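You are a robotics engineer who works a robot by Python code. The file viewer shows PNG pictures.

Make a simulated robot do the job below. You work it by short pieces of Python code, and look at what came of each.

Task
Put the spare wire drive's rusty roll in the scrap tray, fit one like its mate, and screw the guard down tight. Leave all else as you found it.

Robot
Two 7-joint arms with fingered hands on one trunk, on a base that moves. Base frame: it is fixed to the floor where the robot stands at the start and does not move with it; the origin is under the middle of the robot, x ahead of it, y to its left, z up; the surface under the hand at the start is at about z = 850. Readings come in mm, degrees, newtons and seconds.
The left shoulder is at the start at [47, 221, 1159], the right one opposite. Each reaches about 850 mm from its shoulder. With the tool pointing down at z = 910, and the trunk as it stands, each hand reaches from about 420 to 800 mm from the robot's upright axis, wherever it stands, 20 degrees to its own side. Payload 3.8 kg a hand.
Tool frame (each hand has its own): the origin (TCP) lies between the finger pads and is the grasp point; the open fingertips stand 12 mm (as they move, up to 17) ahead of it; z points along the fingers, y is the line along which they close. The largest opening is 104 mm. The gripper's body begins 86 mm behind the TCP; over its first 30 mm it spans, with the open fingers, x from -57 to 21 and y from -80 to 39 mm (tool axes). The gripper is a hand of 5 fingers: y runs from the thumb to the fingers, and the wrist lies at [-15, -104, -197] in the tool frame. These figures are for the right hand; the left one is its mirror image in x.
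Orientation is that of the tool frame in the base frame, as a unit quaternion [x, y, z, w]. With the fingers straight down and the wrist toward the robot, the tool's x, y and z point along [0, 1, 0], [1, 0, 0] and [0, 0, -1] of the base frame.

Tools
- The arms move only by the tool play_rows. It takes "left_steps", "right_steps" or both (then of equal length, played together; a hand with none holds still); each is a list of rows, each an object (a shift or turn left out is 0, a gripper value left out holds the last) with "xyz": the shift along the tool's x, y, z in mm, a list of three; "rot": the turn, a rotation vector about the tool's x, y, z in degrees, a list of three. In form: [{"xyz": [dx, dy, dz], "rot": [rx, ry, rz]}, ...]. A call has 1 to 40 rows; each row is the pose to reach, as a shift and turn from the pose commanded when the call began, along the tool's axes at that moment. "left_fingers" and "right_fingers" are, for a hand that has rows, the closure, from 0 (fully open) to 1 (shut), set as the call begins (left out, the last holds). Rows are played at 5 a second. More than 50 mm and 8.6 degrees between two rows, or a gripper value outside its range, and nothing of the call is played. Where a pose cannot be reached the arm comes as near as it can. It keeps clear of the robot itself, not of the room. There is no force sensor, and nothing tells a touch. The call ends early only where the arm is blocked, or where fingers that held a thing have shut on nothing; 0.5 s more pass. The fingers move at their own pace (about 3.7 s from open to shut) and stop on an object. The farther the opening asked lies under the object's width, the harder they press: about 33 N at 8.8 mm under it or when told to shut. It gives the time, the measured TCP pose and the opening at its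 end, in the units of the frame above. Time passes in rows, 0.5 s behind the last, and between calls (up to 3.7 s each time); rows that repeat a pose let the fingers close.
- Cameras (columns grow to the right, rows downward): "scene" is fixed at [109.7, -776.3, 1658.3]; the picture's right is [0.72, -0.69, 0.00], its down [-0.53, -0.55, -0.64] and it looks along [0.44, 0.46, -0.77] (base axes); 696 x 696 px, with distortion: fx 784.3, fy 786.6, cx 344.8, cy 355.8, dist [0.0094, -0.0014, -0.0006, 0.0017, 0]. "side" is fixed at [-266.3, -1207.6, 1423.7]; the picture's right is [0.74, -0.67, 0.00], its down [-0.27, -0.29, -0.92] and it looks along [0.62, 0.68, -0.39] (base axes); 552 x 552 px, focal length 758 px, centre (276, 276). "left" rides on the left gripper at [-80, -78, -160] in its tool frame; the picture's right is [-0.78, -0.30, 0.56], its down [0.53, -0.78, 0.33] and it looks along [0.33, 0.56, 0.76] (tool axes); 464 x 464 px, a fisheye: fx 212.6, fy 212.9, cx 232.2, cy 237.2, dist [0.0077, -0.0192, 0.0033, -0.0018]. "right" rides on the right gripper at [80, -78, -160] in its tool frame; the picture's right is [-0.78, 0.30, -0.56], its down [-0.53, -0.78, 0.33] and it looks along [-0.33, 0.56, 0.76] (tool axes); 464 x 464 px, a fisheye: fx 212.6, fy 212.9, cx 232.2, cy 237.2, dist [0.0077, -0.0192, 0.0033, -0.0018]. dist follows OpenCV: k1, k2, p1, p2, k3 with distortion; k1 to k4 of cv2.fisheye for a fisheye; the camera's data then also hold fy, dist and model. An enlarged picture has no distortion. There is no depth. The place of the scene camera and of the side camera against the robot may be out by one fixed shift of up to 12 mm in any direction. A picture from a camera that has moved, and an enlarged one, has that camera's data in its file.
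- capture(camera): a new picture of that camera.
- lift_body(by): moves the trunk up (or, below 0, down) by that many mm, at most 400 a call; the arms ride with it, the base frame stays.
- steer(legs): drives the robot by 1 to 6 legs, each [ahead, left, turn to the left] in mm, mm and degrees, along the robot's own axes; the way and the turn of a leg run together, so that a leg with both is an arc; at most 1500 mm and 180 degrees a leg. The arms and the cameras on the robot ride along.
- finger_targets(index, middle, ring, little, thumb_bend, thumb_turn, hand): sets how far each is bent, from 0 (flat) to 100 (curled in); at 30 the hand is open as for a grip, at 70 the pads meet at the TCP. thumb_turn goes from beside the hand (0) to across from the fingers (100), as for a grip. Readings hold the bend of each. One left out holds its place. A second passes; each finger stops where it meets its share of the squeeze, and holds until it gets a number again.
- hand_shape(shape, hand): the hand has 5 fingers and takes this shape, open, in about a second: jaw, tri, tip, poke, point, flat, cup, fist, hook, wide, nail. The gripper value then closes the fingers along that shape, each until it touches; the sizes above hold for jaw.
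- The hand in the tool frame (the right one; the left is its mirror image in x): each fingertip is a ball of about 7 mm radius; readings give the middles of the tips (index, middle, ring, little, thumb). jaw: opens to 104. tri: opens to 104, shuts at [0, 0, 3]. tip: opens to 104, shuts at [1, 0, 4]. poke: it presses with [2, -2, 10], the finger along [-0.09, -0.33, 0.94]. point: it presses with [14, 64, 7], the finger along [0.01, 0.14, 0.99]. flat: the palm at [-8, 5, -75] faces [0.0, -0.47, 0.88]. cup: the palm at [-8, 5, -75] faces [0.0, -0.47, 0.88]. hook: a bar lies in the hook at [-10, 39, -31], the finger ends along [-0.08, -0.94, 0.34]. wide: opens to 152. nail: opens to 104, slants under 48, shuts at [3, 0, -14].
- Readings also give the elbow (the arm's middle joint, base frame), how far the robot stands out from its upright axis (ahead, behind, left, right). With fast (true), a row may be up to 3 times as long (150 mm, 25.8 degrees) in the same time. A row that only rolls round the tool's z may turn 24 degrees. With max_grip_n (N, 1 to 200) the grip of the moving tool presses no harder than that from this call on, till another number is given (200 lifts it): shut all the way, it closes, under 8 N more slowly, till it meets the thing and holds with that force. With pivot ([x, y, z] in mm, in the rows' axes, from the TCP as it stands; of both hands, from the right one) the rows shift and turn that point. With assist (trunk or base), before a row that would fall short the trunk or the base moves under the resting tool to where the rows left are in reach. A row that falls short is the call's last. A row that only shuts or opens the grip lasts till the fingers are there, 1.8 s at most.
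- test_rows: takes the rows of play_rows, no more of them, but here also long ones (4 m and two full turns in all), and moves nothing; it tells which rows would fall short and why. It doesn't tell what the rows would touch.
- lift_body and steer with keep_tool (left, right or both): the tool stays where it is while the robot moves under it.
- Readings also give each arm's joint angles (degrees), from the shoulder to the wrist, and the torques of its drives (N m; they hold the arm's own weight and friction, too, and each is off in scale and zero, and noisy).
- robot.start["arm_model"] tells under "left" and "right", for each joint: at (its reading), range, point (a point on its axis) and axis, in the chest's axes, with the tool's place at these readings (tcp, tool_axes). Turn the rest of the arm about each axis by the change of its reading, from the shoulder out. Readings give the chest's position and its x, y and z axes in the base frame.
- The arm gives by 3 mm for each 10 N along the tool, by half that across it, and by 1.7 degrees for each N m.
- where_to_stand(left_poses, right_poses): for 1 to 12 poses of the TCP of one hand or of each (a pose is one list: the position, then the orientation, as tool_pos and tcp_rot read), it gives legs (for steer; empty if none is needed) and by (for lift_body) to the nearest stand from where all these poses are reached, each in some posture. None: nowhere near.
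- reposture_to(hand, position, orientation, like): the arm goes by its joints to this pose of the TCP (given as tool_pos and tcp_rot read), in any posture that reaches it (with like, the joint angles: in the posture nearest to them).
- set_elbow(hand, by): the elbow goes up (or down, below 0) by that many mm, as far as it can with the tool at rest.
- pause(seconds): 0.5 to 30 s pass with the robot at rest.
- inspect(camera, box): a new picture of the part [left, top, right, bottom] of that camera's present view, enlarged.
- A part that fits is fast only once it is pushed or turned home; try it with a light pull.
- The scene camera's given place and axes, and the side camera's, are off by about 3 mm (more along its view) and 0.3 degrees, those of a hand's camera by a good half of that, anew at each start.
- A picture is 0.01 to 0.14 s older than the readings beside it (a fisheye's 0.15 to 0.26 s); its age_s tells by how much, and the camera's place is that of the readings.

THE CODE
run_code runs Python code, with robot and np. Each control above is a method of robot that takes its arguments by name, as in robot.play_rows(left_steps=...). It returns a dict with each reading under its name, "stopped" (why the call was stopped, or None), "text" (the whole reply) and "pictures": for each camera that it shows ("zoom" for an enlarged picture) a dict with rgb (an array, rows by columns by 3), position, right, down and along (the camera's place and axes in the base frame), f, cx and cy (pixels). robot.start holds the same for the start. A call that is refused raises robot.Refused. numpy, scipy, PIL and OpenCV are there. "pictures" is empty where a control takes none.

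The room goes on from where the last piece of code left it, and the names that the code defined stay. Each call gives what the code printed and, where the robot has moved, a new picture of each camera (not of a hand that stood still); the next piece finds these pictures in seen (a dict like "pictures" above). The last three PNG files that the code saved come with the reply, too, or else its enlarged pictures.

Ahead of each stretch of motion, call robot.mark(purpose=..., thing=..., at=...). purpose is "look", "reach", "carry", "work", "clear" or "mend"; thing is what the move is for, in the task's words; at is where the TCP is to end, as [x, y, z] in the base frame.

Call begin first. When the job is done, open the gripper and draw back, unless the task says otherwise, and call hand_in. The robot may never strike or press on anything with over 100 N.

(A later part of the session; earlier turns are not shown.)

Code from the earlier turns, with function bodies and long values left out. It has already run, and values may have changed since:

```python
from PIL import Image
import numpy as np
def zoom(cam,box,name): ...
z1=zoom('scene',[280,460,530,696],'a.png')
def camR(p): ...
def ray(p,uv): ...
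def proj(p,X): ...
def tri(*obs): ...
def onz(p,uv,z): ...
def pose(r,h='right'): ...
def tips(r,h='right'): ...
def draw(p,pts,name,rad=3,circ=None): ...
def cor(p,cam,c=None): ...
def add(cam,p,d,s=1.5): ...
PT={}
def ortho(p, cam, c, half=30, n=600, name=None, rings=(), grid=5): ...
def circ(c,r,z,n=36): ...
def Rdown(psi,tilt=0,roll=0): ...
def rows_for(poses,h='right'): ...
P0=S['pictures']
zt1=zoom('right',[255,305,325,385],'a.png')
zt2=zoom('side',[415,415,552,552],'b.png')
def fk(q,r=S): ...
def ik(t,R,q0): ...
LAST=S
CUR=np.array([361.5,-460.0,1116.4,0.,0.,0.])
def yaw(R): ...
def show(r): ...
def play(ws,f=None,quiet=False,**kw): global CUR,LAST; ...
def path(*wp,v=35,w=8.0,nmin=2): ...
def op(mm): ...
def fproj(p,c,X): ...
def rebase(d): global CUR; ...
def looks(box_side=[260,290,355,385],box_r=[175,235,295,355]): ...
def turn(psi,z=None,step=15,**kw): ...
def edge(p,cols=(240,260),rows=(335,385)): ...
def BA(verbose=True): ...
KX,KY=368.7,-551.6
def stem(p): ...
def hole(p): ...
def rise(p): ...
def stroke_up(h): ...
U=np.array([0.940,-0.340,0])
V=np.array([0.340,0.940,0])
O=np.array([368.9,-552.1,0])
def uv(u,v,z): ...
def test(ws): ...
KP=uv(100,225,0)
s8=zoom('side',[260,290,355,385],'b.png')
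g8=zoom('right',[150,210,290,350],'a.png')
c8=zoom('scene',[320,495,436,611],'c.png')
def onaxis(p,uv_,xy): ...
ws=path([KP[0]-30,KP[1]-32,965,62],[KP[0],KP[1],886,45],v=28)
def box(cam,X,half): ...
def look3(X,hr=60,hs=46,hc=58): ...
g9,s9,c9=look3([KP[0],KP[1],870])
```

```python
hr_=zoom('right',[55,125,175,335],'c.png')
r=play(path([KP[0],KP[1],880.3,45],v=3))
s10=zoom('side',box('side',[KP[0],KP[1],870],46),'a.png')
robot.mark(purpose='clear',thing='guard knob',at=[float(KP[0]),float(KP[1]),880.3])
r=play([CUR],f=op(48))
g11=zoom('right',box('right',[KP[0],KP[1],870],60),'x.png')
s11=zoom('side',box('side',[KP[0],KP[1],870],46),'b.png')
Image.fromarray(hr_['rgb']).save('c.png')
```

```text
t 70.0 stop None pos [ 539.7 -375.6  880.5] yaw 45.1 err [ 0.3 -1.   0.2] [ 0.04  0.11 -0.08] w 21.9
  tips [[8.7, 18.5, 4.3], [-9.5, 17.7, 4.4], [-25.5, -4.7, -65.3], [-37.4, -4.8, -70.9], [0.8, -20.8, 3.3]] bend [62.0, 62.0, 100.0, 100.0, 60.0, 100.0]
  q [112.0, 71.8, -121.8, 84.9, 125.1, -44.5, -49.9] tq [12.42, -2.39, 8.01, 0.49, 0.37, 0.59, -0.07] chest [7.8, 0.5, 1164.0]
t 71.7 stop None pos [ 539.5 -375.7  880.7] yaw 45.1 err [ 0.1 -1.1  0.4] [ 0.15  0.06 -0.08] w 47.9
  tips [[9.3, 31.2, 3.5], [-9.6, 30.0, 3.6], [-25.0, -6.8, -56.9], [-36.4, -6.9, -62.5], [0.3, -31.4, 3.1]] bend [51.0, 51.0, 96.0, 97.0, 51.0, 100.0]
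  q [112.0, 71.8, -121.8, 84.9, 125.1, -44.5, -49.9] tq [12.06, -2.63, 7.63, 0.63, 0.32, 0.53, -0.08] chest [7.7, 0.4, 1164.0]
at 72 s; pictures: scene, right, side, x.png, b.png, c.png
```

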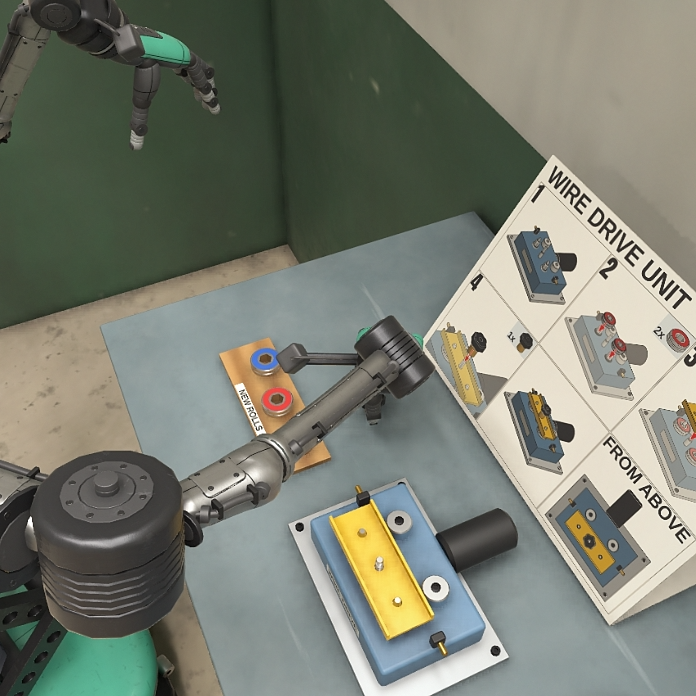

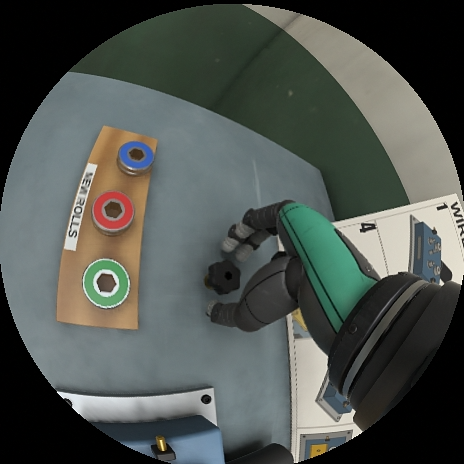

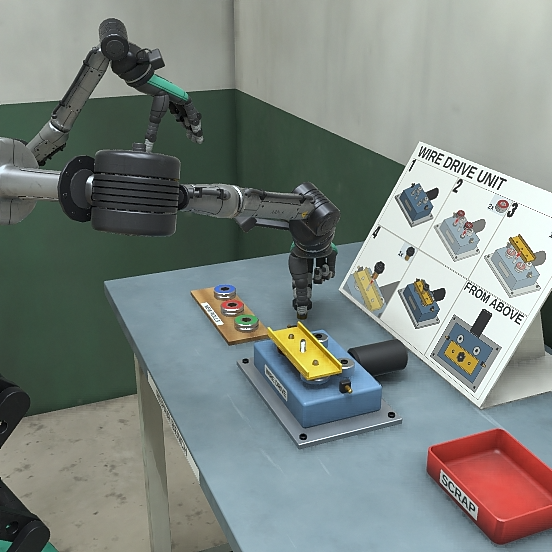

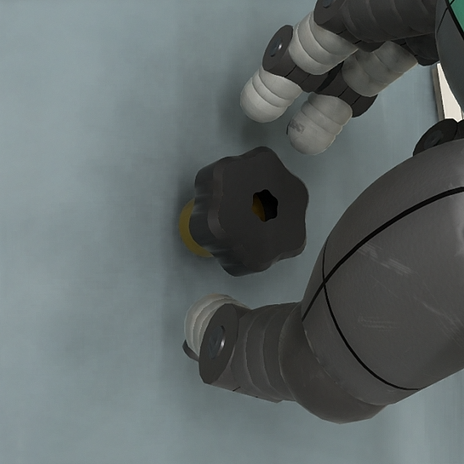

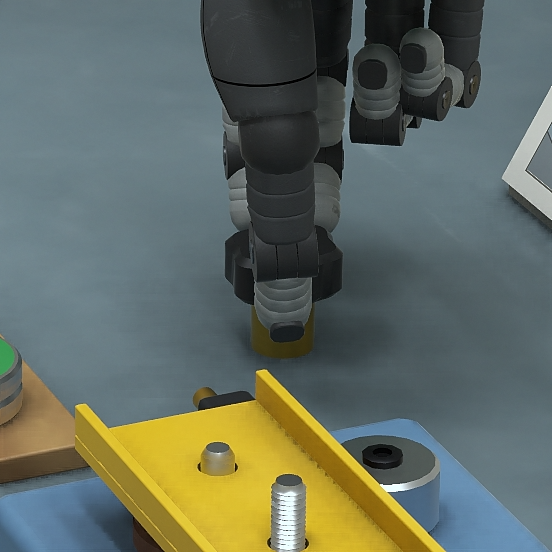

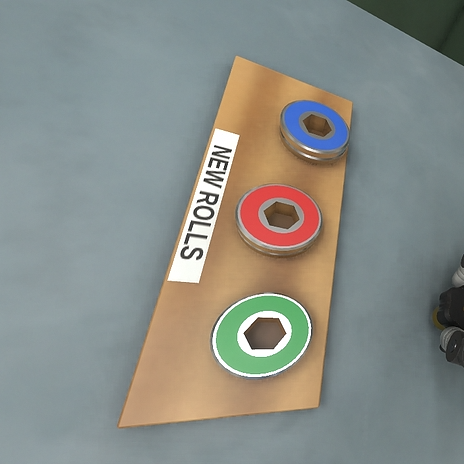

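```python
add('right',hr_,{'green':(265,333),'red':(281,215),'blue':(317,125),'bdFL':(236,55),'bdNL':(118,428),'bdNR':(319,407)},1.2)
robot.mark(purpose='reach',thing='guard',at=[368.9,-552.0,925.5])
ws=path([KP[0],KP[1],915,45],[470,-450,972,10],[372,-549,962,-20],[368.9,-552.0,945,-20],v=30)
ws+= [np.array([368.9,-552.0,z,-20,0,0]) for z in (935,928,925.5)]
print(np.array(ws)[:,:4])
if test(ws): r=play(ws,f=op(70))
g12,s12,c12=look3([368.9,-552,922],hr=75)
```

```text
[[ 539.4  -374.6   894.17   45.  ]
 [ 538.62 -375.46  921.79   44.56]
 [ 527.17 -388.08  942.63   38.19]
 [ 513.42 -403.17  955.12   30.79]
 [ 499.08 -418.8   963.91   23.39]
 [ 483.82 -435.28  969.9    16.  ]
 [ 466.4  -453.78  971.99    8.6 ]
 [ 447.08 -473.69  971.64    1.55]
 [ 427.62 -493.45  970.83   -5.04]
 [ 408.09 -513.11  969.44  -11.21]
 [ 388.54 -532.65  967.    -16.78]
 [ 370.74 -550.23  958.64  -20.  ]
 [ 368.9  -552.    945.    -20.  ]
 [ 368.9  -552.    935.    -20.  ]
 [ 368.9  -552.    928.    -20.  ]
 [ 368.9  -552.    925.5   -20.  ]]
16 every row is in reach
t 75.3 stop None pos [ 368.4 -552.4  926.2] yaw -20.2 err [-0.5 -0.4  0.7] [-0.07  0.09  0.2 ] w 70.4
  tips [[8.3, 41.7, 3.9], [-9.4, 42.5, 4.1], [-24.5, -6.8, -54.9], [-36.0, -7.3, -62.5], [-0.2, -43.5, 3.3]] bend [43.0, 43.0, 95.0, 96.0, 43.0, 99.0]
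  q [125.2, 120.8, -113.1, 115.8, 66.3, -61.8, 19.6] tq [2.11, -6.24, 7.97, 3.21, -0.42, 0.66, -0.04] chest [7.9, 0.4, 1163.5]
at 75 s; pictures: scene, right, side, a.png, b.png, c.png
```

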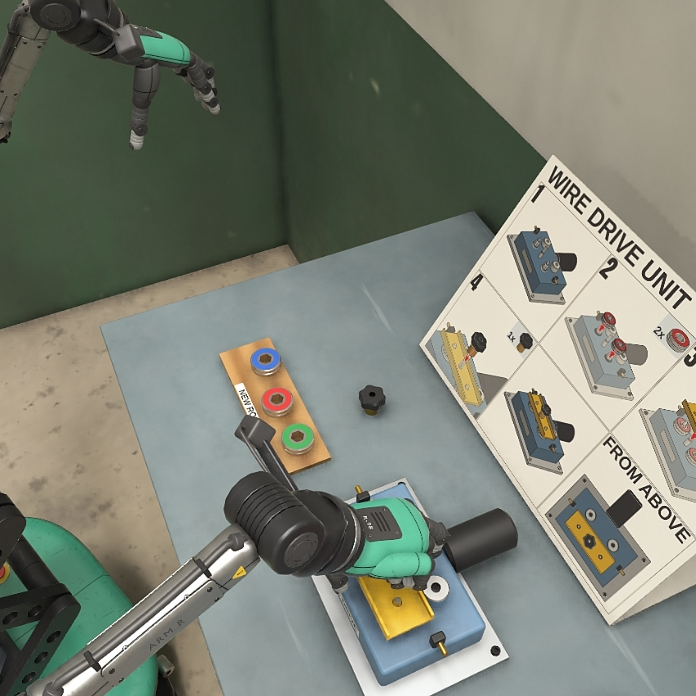

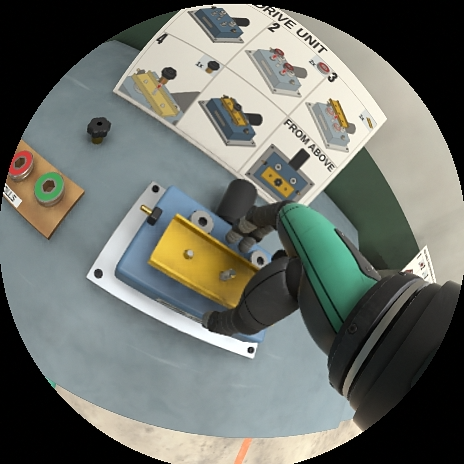

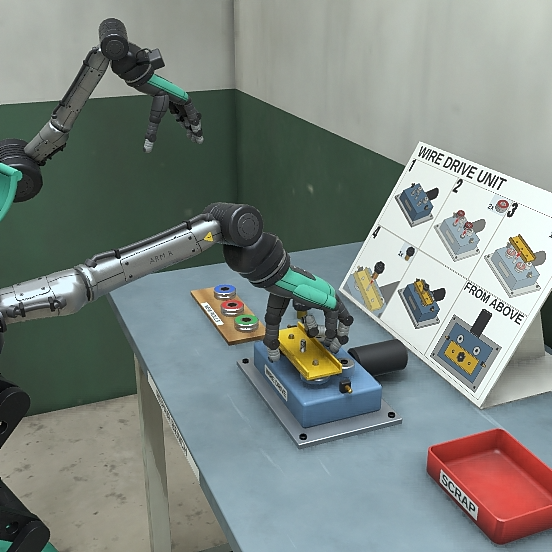

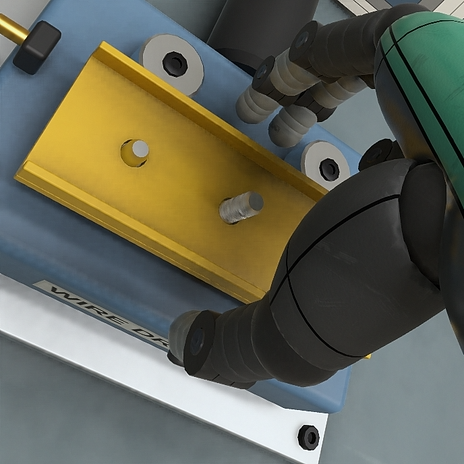

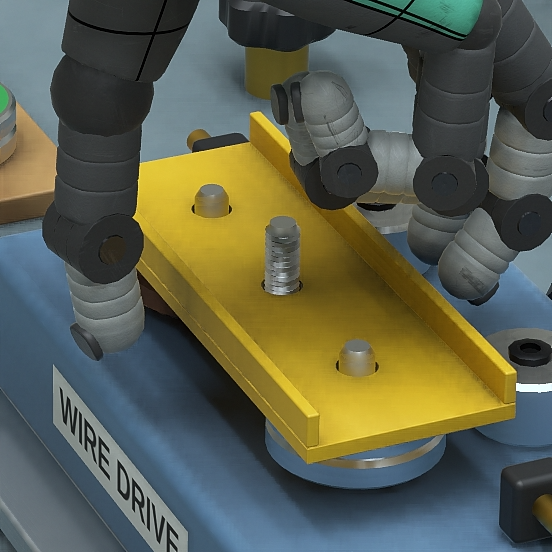

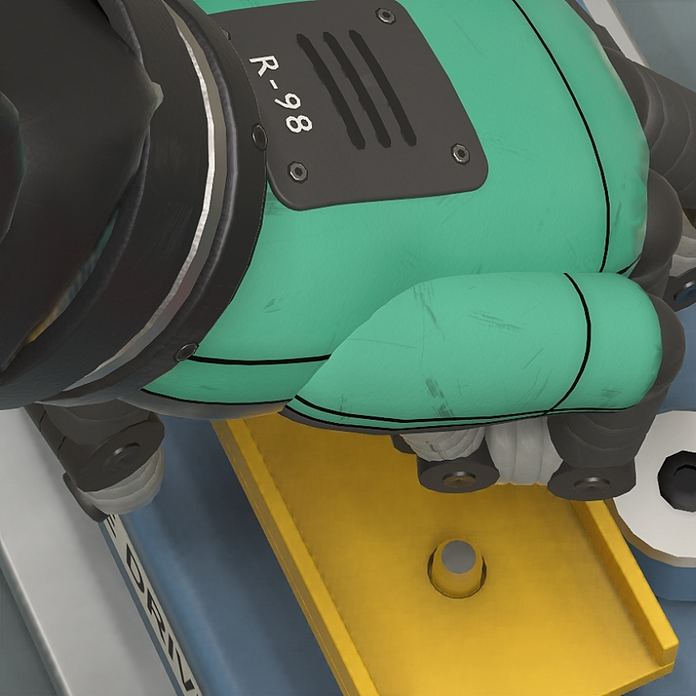

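```python
add('right',g12,{'pinF':(141,149),'idlF':(176,63),'idlN':(331,169),'scrC':(310,437),'stud':(256,202)},1.5)
add('side',s12,{'stud':(283,221)},2)
r=play([CUR]*2,f=op(36))
g13,s13,c13=look3([368.9,-552,922],hr=75)
Image.fromarray(s13['rgb']).save('d.png')
GP=uv(-118,10,0)
robot.mark(purpose='carry',thing='guard',at=[float(GP[0]),float(GP[1]),859])
if 40<r['right_gripper_width']<52:
    r=play(path([368.9,-552.0,955,-20],v=6))
    g14=zoom('right',box('right',[368.9,-552,945],75),'a.png');s14=zoom('side',box('side',[368.9,-552,930],46),'b.png')
```

```text
t 76.9 stop None pos [ 368.6 -552.4  926.4] yaw -20.2 err [-0.3 -0.4  0.9] [-0.16  0.03  0.2 ] w 37.9
  tips [[8.4, 28.2, 3.8], [-9.3, 28.1, 3.7], [-24.9, -8.0, -61.8], [-35.8, -8.6, -66.9], [-0.3, -30.8, 2.8]] bend [54.0, 54.0, 99.0, 100.0, 55.0, 100.0]
  q [125.2, 120.8, -113.1, 115.8, 66.4, -61.8, 19.6] tq [2.54, -5.87, 7.6, 2.9, -0.39, 0.58, -0.06] chest [7.9, 0.4, 1163.5]
at 77 s; pictures: scene, right, side, b.png, c.png, d.png
```

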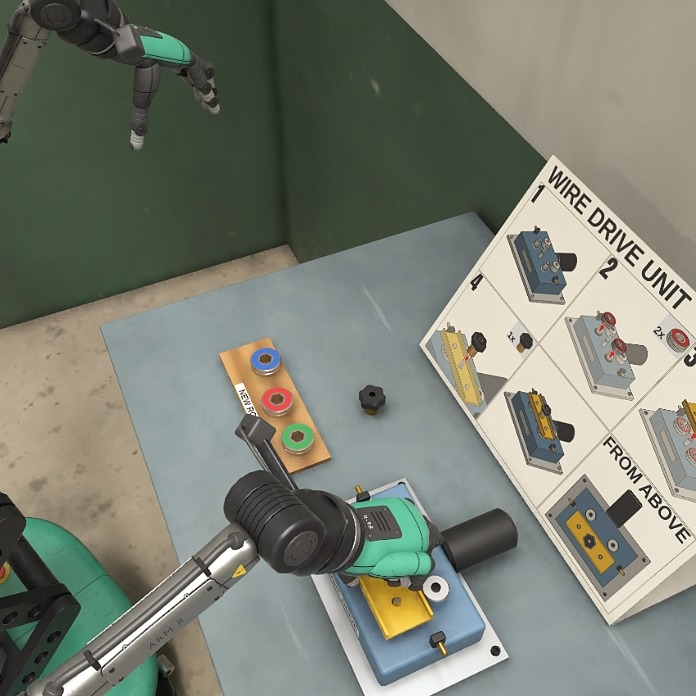

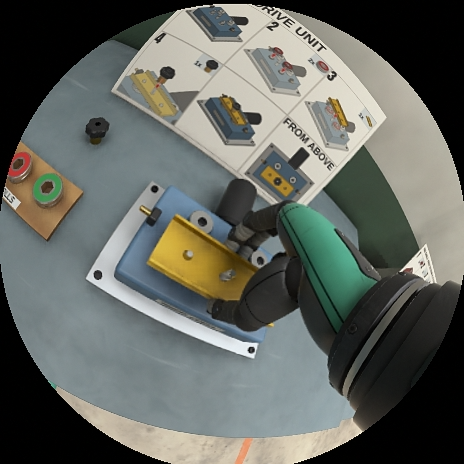

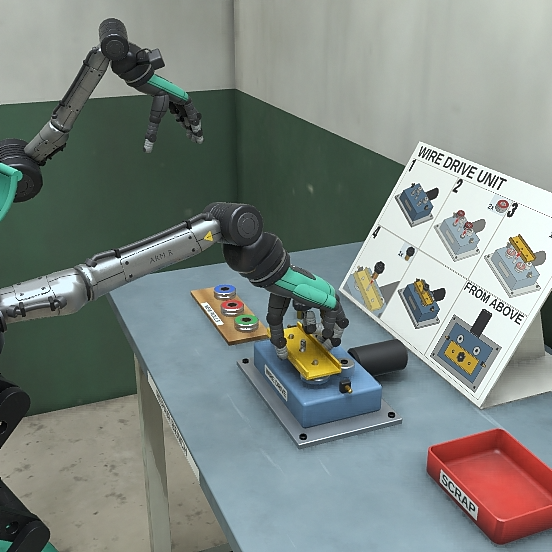

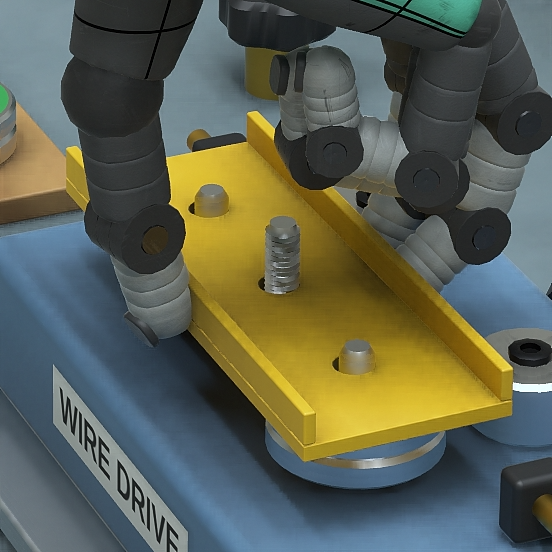

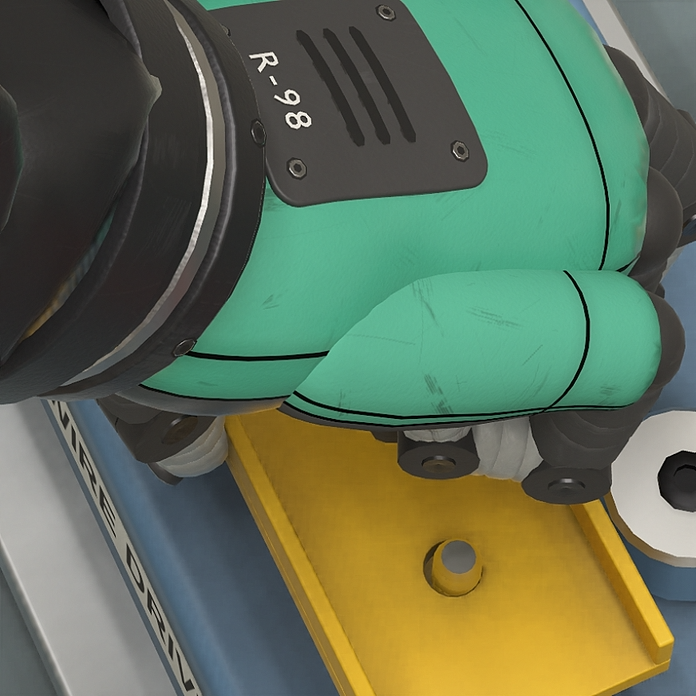

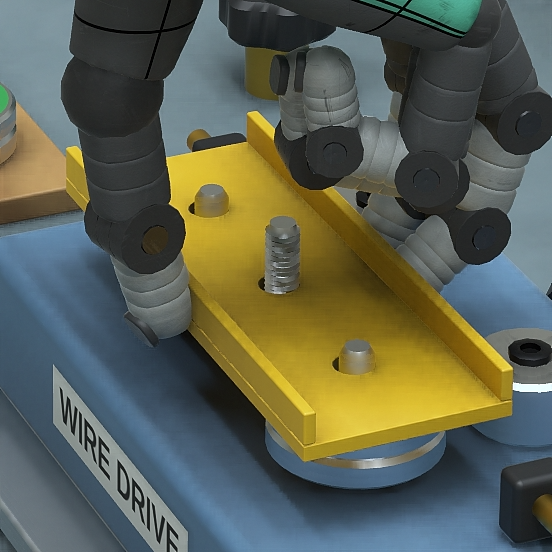

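```python
G0=np.array([368.9,-552.0,0])+1.3*U
r=play([[G0[0],G0[1],z,-20] for z in(927,931,936,942,948,953,955)])
g14=zoom('right',box('right',[368.9,-552,945],75),'a.png');s14=zoom('side',box('side',[368.9,-552,930],46),'b.png')
ws=path([*uv(-50,4,960)[:3],-20],[*uv(-112,10,925),-20],[GP[0],GP[1],866,-20],v=22);test(ws);print(np.array(ws)[:,:3])
```

```text
t 78.8 stop None pos [ 370.5 -552.6  956.9] yaw -20.2 err [ 0.38 -0.16  1.9 ] [-0.16  0.03  0.2 ] w 40.9
  tips [[8.4, 28.2, 3.8], [-8.2, 27.7, 3.9], [-24.6, -4.1, -65.5], [-37.0, -6.0, -70.0], [-0.3, -30.8, 2.8]] bend [54.0, 54.0, 100.0, 100.0, 55.0, 100.0]
  q [125.2, 119.5, -108.5, 115.9, 68.9, -65.9, 19.3] tq [3.03, -6.2, 7.76, 2.61, -0.37, 0.78, -0.05] chest [7.8, 0.4, 1163.5]
10 every row is in reach
[[ 360.93 -548.37  957.32]
 [ 342.22 -540.    959.63]
 [ 323.44 -531.42  960.  ]
 [ 305.16 -522.79  956.27]
 [ 288.2  -514.61  947.89]
 [ 273.27 -507.45  935.66]
 [ 265.39 -504.02  917.36]
 [ 262.71 -503.05  896.92]
 [ 261.52 -502.63  876.32]
 [ 261.38 -502.58  866.  ]]
at 79 s; pictures: scene, right, side, a.png, b.png
```

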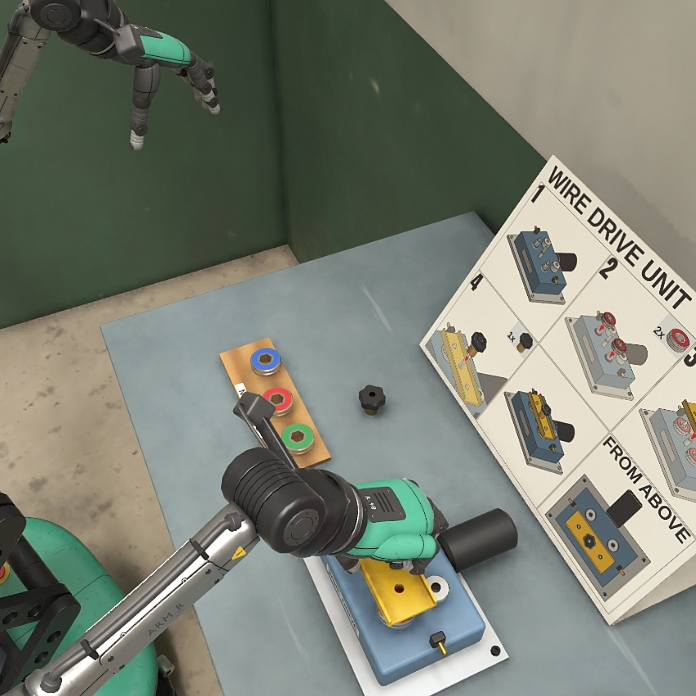

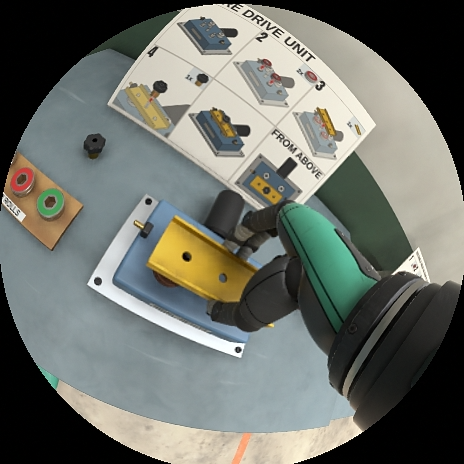

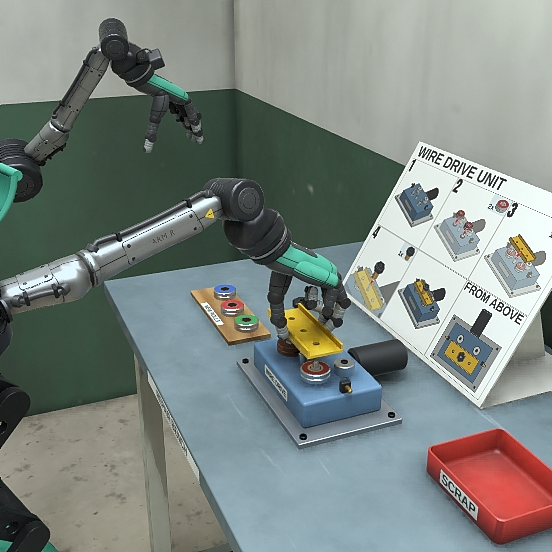

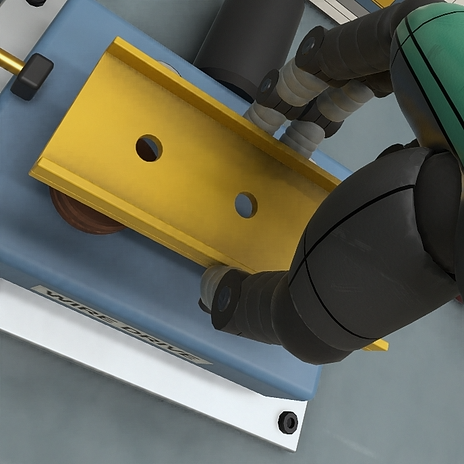

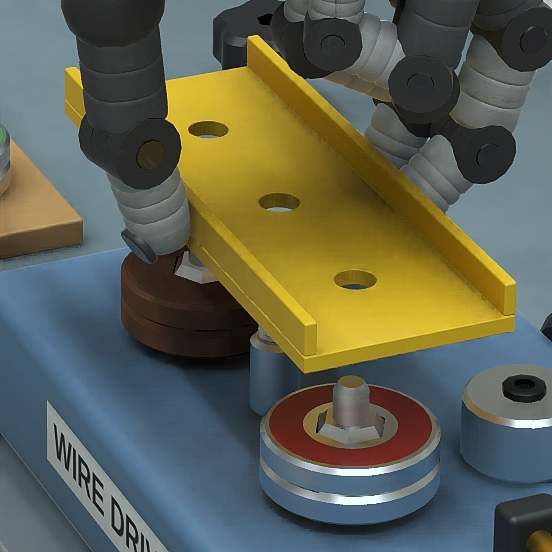

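```python
print(LAST['right_elbow'])
ws=path([*uv(-50,4,960)[:3],-20],[*uv(-112,10,925),-20],[GP[0],GP[1],870,-20],v=22)+[np.array([GP[0],GP[1],865,-20,0,0])]
r=play(ws);print(r['right_elbow'])
g15,s15,c15=look3([GP[0],GP[1],860],hr=75,hs=55)
draw(cor(s15,'side'),np.array([GP+a*U+b*V+[0,0,850] for a in(-25,25) for b in(-68,68)]),'b.png')
```

```text
[-54.6, -490.2, 1094.6]
t 81.6 stop None pos [ 260.8 -503.1  865.1] yaw -20.2 err [-0.58 -0.52  0.1 ] [-0.07  0.09  0.2 ] w 41.0
  tips [[7.5, 28.0, 3.8], [-8.2, 27.7, 3.9], [-24.6, -4.1, -65.5], [-37.0, -6.0, -70.0], [-0.3, -30.8, 2.8]] bend [54.0, 54.0, 100.0, 100.0, 55.0, 100.0]
  q [105.8, 141.7, -113.1, 134.0, 60.5, -46.7, 20.6] tq [-1.54, -1.2, 6.77, 3.48, -0.27, 0.7, -0.07] chest [7.3, 0.4, 1164.2]
[-159.1, -422.0, 1116.8]
at 82 s; pictures: scene, right, side, a.png, c.png, b.png
```

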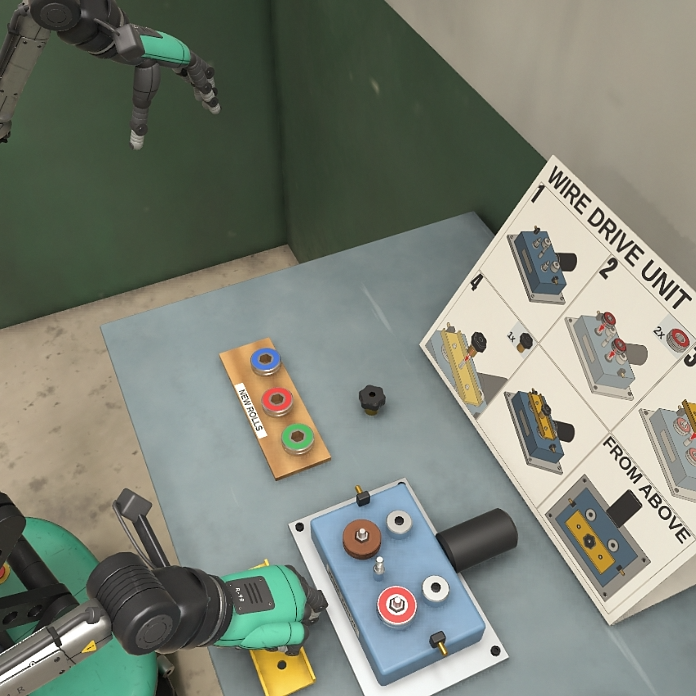

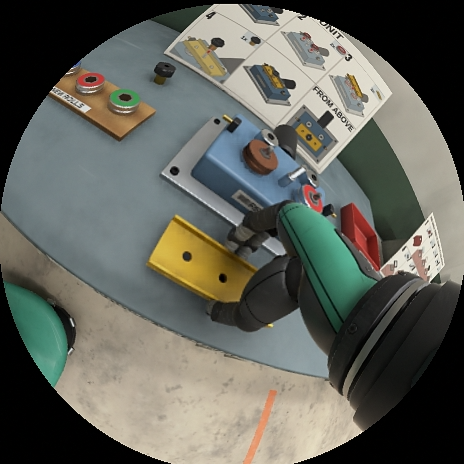

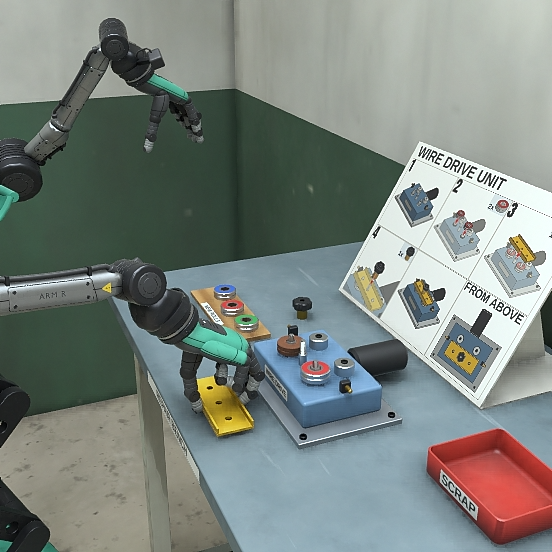

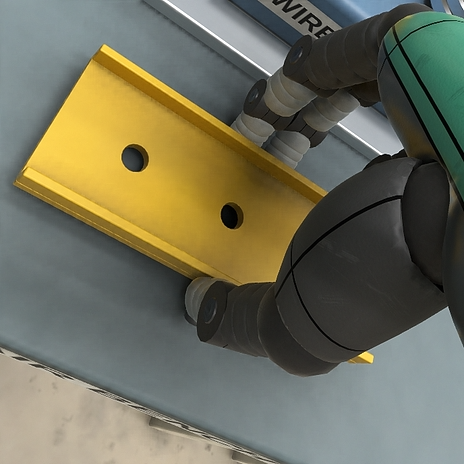

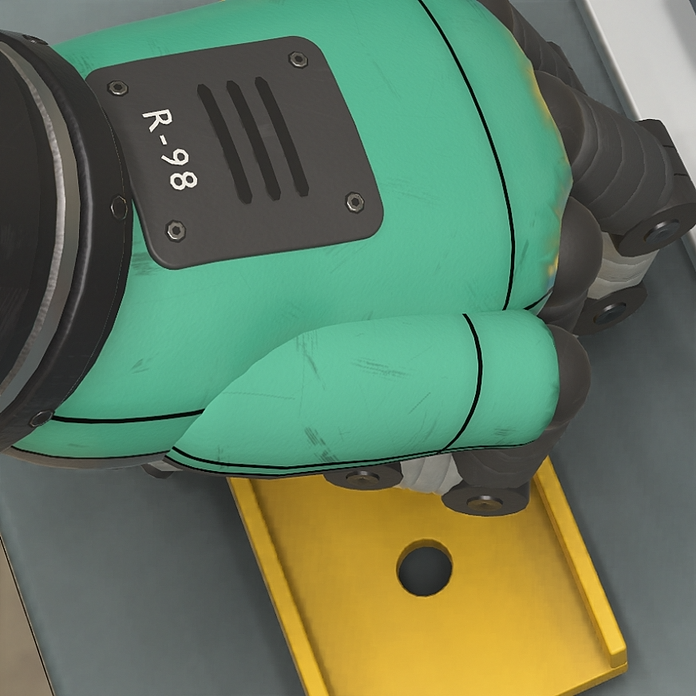

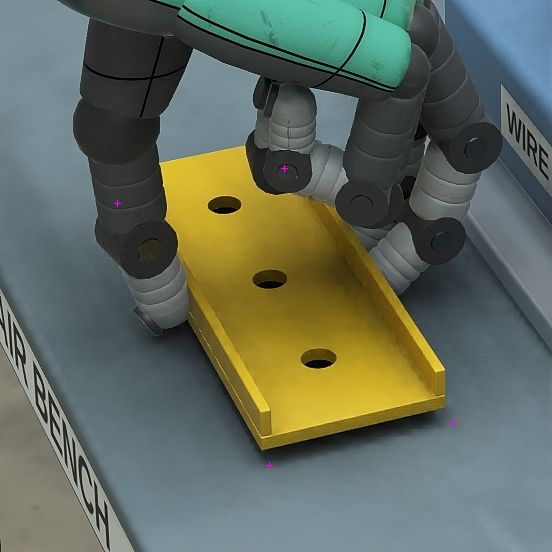

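```python
print(tri((cor(s15,'side'),(318,358)),(cor(c15,'scene'),(425,567))))
r=play([[GP[0],GP[1],z,-20] for z in(863,861.5)])
robot.mark(purpose='clear',thing='guard',at=[float(GP[0]),float(GP[1]),861.5])
r=play([CUR],f=op(62))
c16=zoom('scene',[325,508,449,632],'a.png');s16=zoom('side',[268,312,360,404],'b.png')
c16r=zoom('scene',[225,345,341,461],'x.png')
PF=np.array([382.55,-514.5,915.5])
a=ortho(c16,'scene',PF,half=25,n=500,rings=(8.5,20));b=ortho(c16r,'scene',PT['red'],half=25,n=500,rings=(8.5,20))
im=Image.new('RGB',(1000,500));im.paste(a,(0,0));im.paste(b,(500,0));im.save('c.png')
Image.fromarray(c16['rgb']).save('a.png');Image.fromarray(s16['rgb']).save('b.png')
```

```text
(array([ 246.68, -538.34,  858.21]), [0.13, 0.13])
t 82.4 stop None pos [ 261.1 -502.3  862.9] yaw -20.2 err [-0.28  0.28  1.4 ] [0.  0.  0.2] w 41.0
  tips [[7.5, 28.0, 3.8], [-8.2, 27.7, 3.9], [-24.6, -4.1, -65.5], [-37.0, -6.0, -70.0], [-0.3, -30.8, 2.8]] bend [54.0, 54.0, 100.0, 100.0, 55.0, 100.0]
  q [101.8, 140.3, -112.0, 133.8, 60.2, -43.6, 23.0] tq [-2.21, -1.12, 6.35, 2.91, -0.39, 0.76, -0.01] chest [7.6, 0.5, 1164.0]
t 84.0 stop None pos [ 261.1 -502.3  862.7] yaw -20.2 err [-0.28  0.28  1.2 ] [-0.07  0.09  0.2 ] w 62.9
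  tips [[8.6, 38.5, 4.0], [-9.4, 39.1, 4.3], [-25.2, -6.1, -55.7], [-36.1, -7.9, -63.0], [-0.1, -39.6, 2.5]] bend [46.0, 45.0, 96.0, 97.0, 46.0, 99.0]
  q [101.8, 140.3, -112.0, 133.8, 60.2, -43.6, 23.0] tq [-2.22, -1.22, 6.59, 3.19, -0.27, 0.71, -0.07] chest [7.6, 0.5, 1163.9]
at 84 s; pictures: scene, right, side, c.png, a.png, b.png
```

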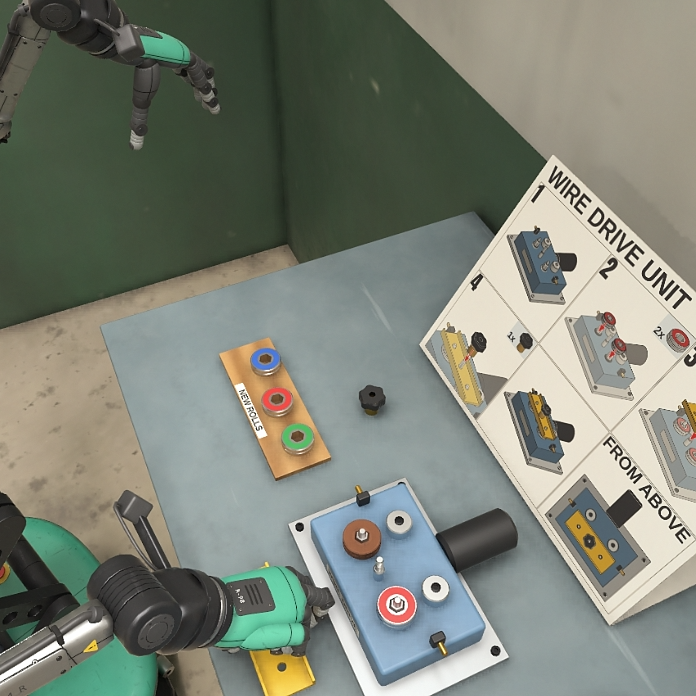

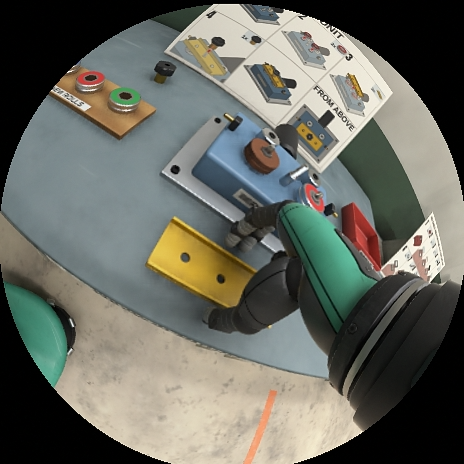

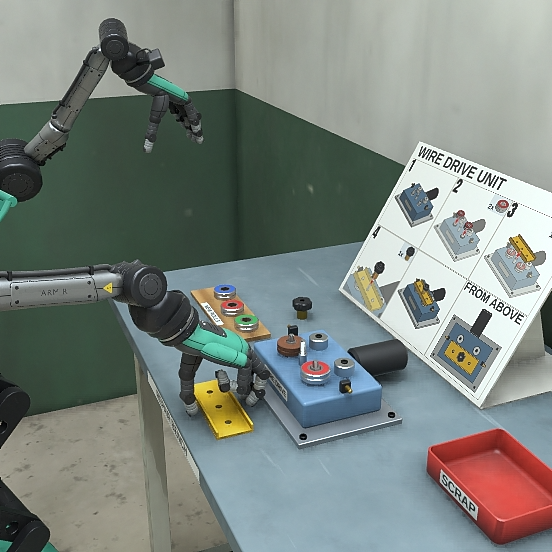

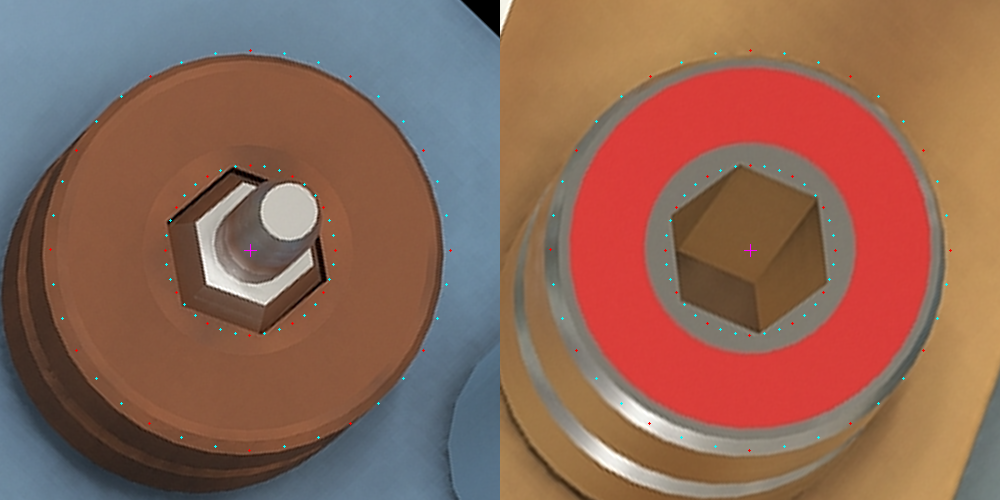

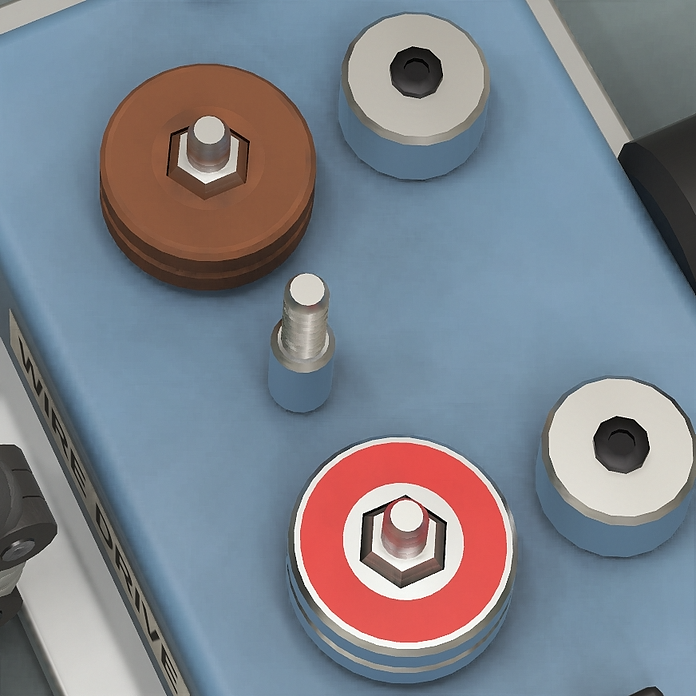

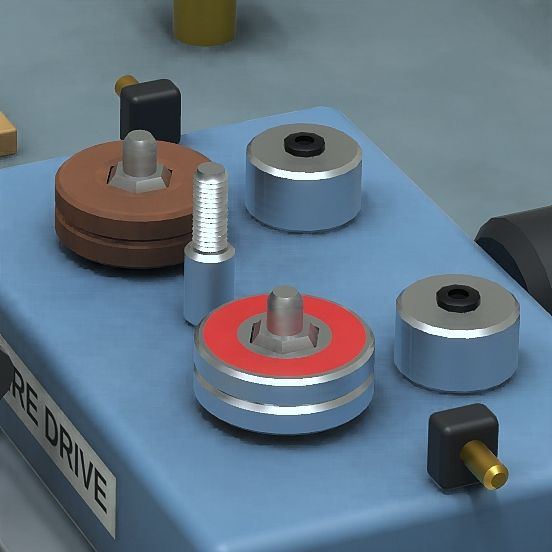

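```python
TC=(np.array([456.5,-811.2,0])+np.array([313.2,-902.4,0]))/2;print(TC)
for dv,du in[(0,0),(15,0),(25,-5)]:
    X=TC+dv*V+du*U
    ws=path([GP[0],GP[1],930,-25],[PF[0],PF[1],965,-70],[PF[0],PF[1],913,-70],[PF[0],PF[1],965,-70],[X[0],X[1],950,-66],[X[0],X[1],868,-66],v=40)
    print(X);test(ws)
print(tri((cor(s16,'side'),(152,86)),(cor(z1,'scene'),(232,115))))
ws=path([GP[0],GP[1],930,-25],[PF[0],PF[1],965,-70],[455.7,-292,950,-73],[455.7,-292,868,-73],v=40);test(ws)
```

```text
[ 384.85 -856.8     0.  ]
[ 384.85 -856.8     0.  ]
22 every row is in reach
[ 389.95 -842.7     0.  ]
22 every row is in reach
[ 388.65 -831.6     0.  ]
21 every row is in reach
(array([ 419.73, -479.37,  912.12]), [0.18, 0.18])
17 every row is in reach
at 84 s; pictures: scene, side
```

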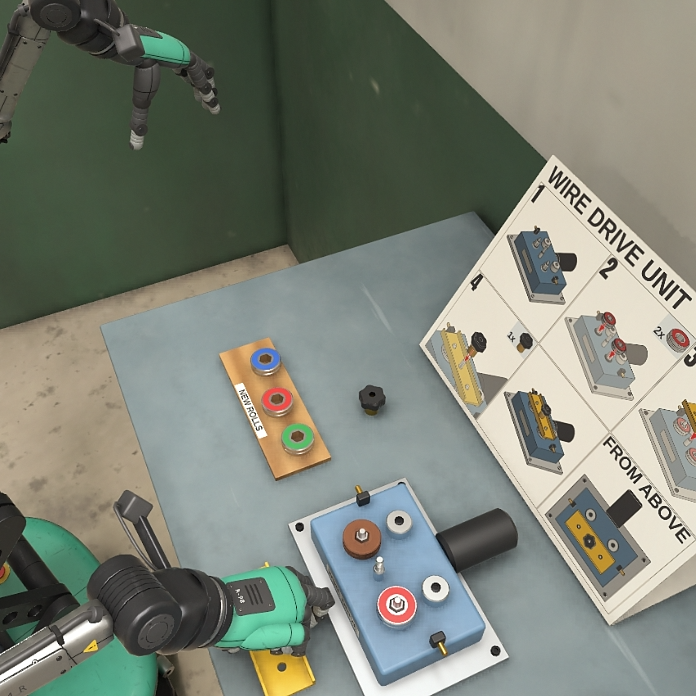

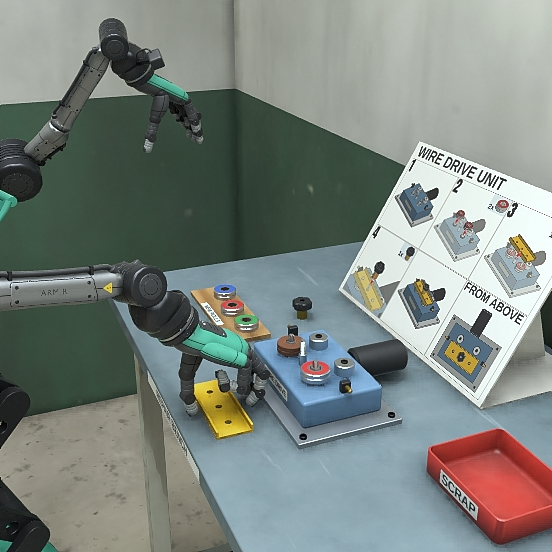

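```python
PF=np.array([382.5,-514.5,915.0])
robot.mark(purpose='reach',thing='rusty roll',at=[382.5,-514.5,913])
r=play(path([GP[0],GP[1],895,-20],[285,-505,945,-32],[325,-509,965,-48],v=28))
r=robot.hand_shape(shape='tip',hand='right');show(r)
r=play(path([372,-513,962,-68],[PF[0],PF[1],938,-72],v=12,w=5),f=op(56))
g17,s17,c17=look3([PF[0],PF[1],925],hr=65)
```

```text
t 85.9 stop None pos [ 325.2 -509.8  965.4] yaw -48.2 err [ 0.2 -0.8  0.4] [ 0.08 -0.21  0.16] w 62.1
  tips [[8.6, 38.5, 4.0], [-9.4, 39.1, 4.3], [-24.6, -7.1, -55.2], [-35.4, -7.8, -62.5], [-0.1, -39.6, 2.5]] bend [46.0, 46.0, 95.0, 96.0, 46.0, 99.0]
  q [99.1, 121.5, -90.5, 134.3, 56.9, -74.3, 65.3] tq [0.96, -0.22, 6.6, 1.43, -0.84, 0.47, -0.11] chest [7.3, -0.6, 1164.2]
t 86.8 stop None pos [ 324.9 -509.9  965.1] yaw -48.1 err [-0.1 -0.9  0.1] [ 0.04 -0.11  0.06] w 97.3
  tips [[0.4, 57.2, 3.3], [-8.6, -4.3, -42.5], [-24.6, -7.1, -55.2], [-35.4, -7.8, -62.5], [-0.8, -59.1, 2.3]] bend [31.0, 90.0, 95.0, 96.0, 33.0, 97.0]
  q [99.1, 121.6, -90.6, 134.4, 56.9, -74.2, 65.1] tq [1.63, -0.02, 7.08, 1.45, -0.75, 0.4, -0.06] chest [7.2, -0.7, 1164.2]
t 88.9 stop None pos [ 382.1 -515.5  938.3] yaw -72.2 err [-0.4 -1.   0.3] [-0.11 -0.02  0.17] w 57.0
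  tips [[0.7, 35.2, 3.8], [-9.6, -4.1, -47.1], [-24.6, -7.1, -55.2], [-35.4, -7.8, -62.5], [-0.3, -35.5, 3.1]] bend [48.0, 93.0, 95.0, 96.0, 48.0, 100.0]
  q [95.0, 100.7, -92.2, 122.3, 51.0, -89.0, 95.4] tq [5.27, 0.42, 7.23, 1.59, -0.97, 0.08, -0.03] chest [7.3, -0.7, 1164.2]
at 89 s; pictures: scene, right, side, a.png, b.png, c.png
```

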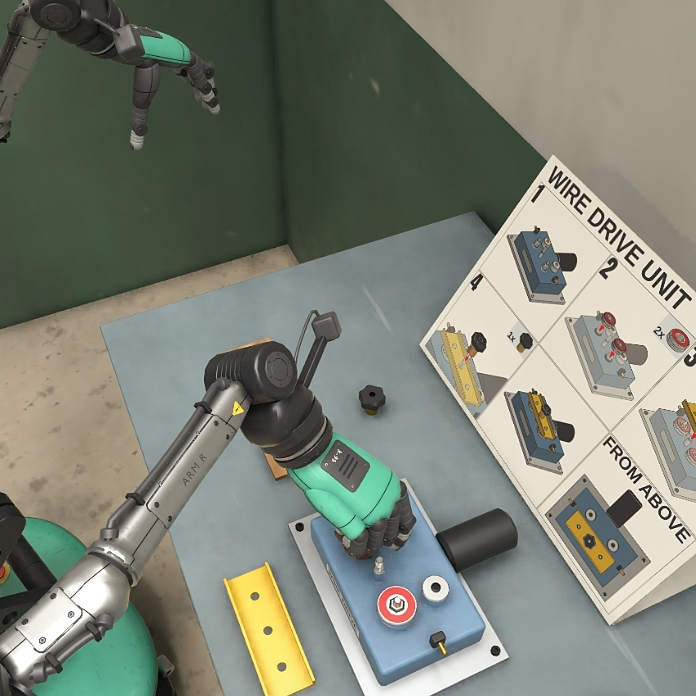

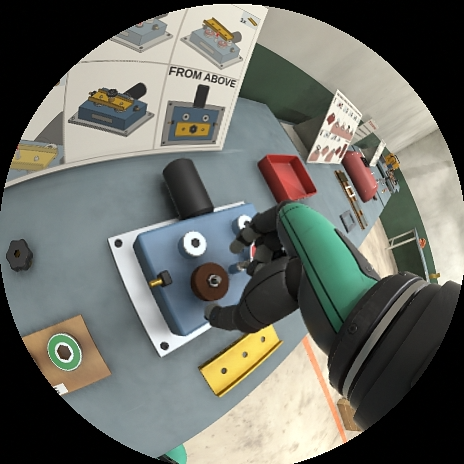

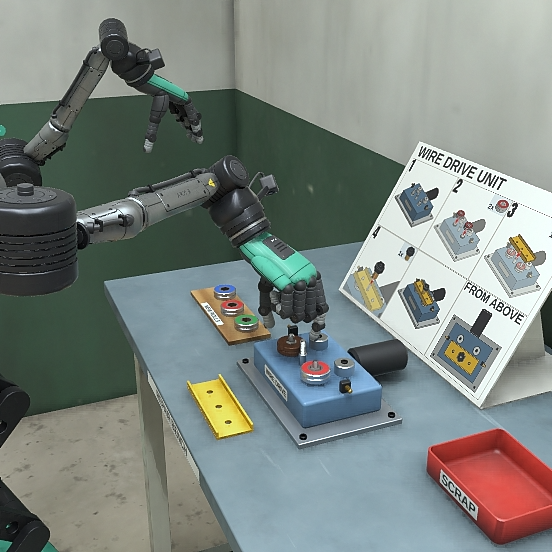

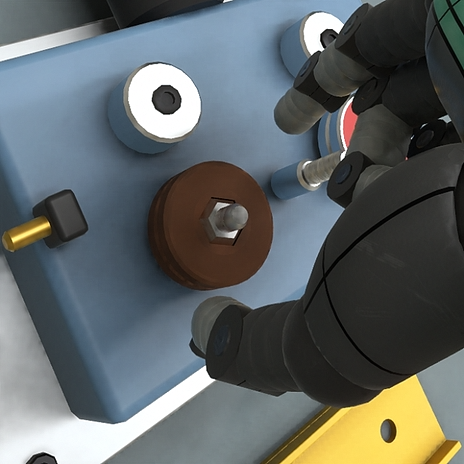

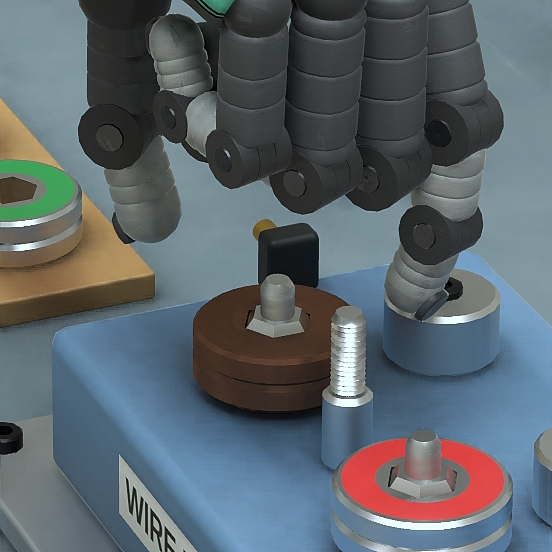

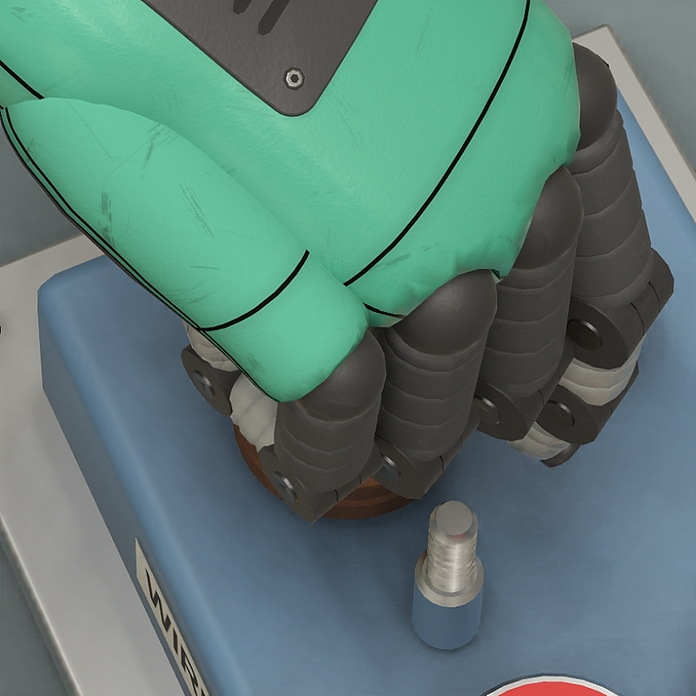

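```python
t,R=pose(LAST)
for n,a,b in[('ring',(294,185),(388,462)),('mid',(369,179),(487,410)),('lit',(224,159),(285,487)),('idxDIP',(424,235),(565,411)),('idxPIP',(440,132),(584,331))]:
    X,e=tri((cor(s17,'side'),a),(cor(c17,'scene'),b));print(n,X,e,R.T@(X-t))
print('stud',R.T@(np.array([368.9,-552,936.3])-t),'idler',R.T@(PT['idlF']-t))
draw(cor(s17,'side'),tips(LAST),'b.png',circ=7);draw(cor(g17,'right'),np.r_[tips(LAST)],'a.png',circ=7)
ortho(g17,'right',PF,half=25,n=500,rings=(8.5,20),name='c.png')
```

```text
ring [ 354.96 -548.68  971.68] [0.36, 0.36] [-36.01  23.34 -33.32]
mid [ 374.31 -552.4   968.08] [0.05, 0.05] [-18.73  32.8  -29.7 ]
lit [ 336.94 -544.39  982.46] [0.16, 0.16] [-51.85  13.75 -44.12]
idxDIP [ 390.3  -555.19  949.57] [0.56, 0.56] [ -4.36  40.32 -11.19]
idxPIP [ 392.82 -556.02  975.07] [0.14, 0.14] [ -2.22  41.93 -36.69]
stud [-23.74  30.7    2.07] idler [35.01 25.47 23.  ]
at 89 s; pictures: b.png, a.png, c.png
```

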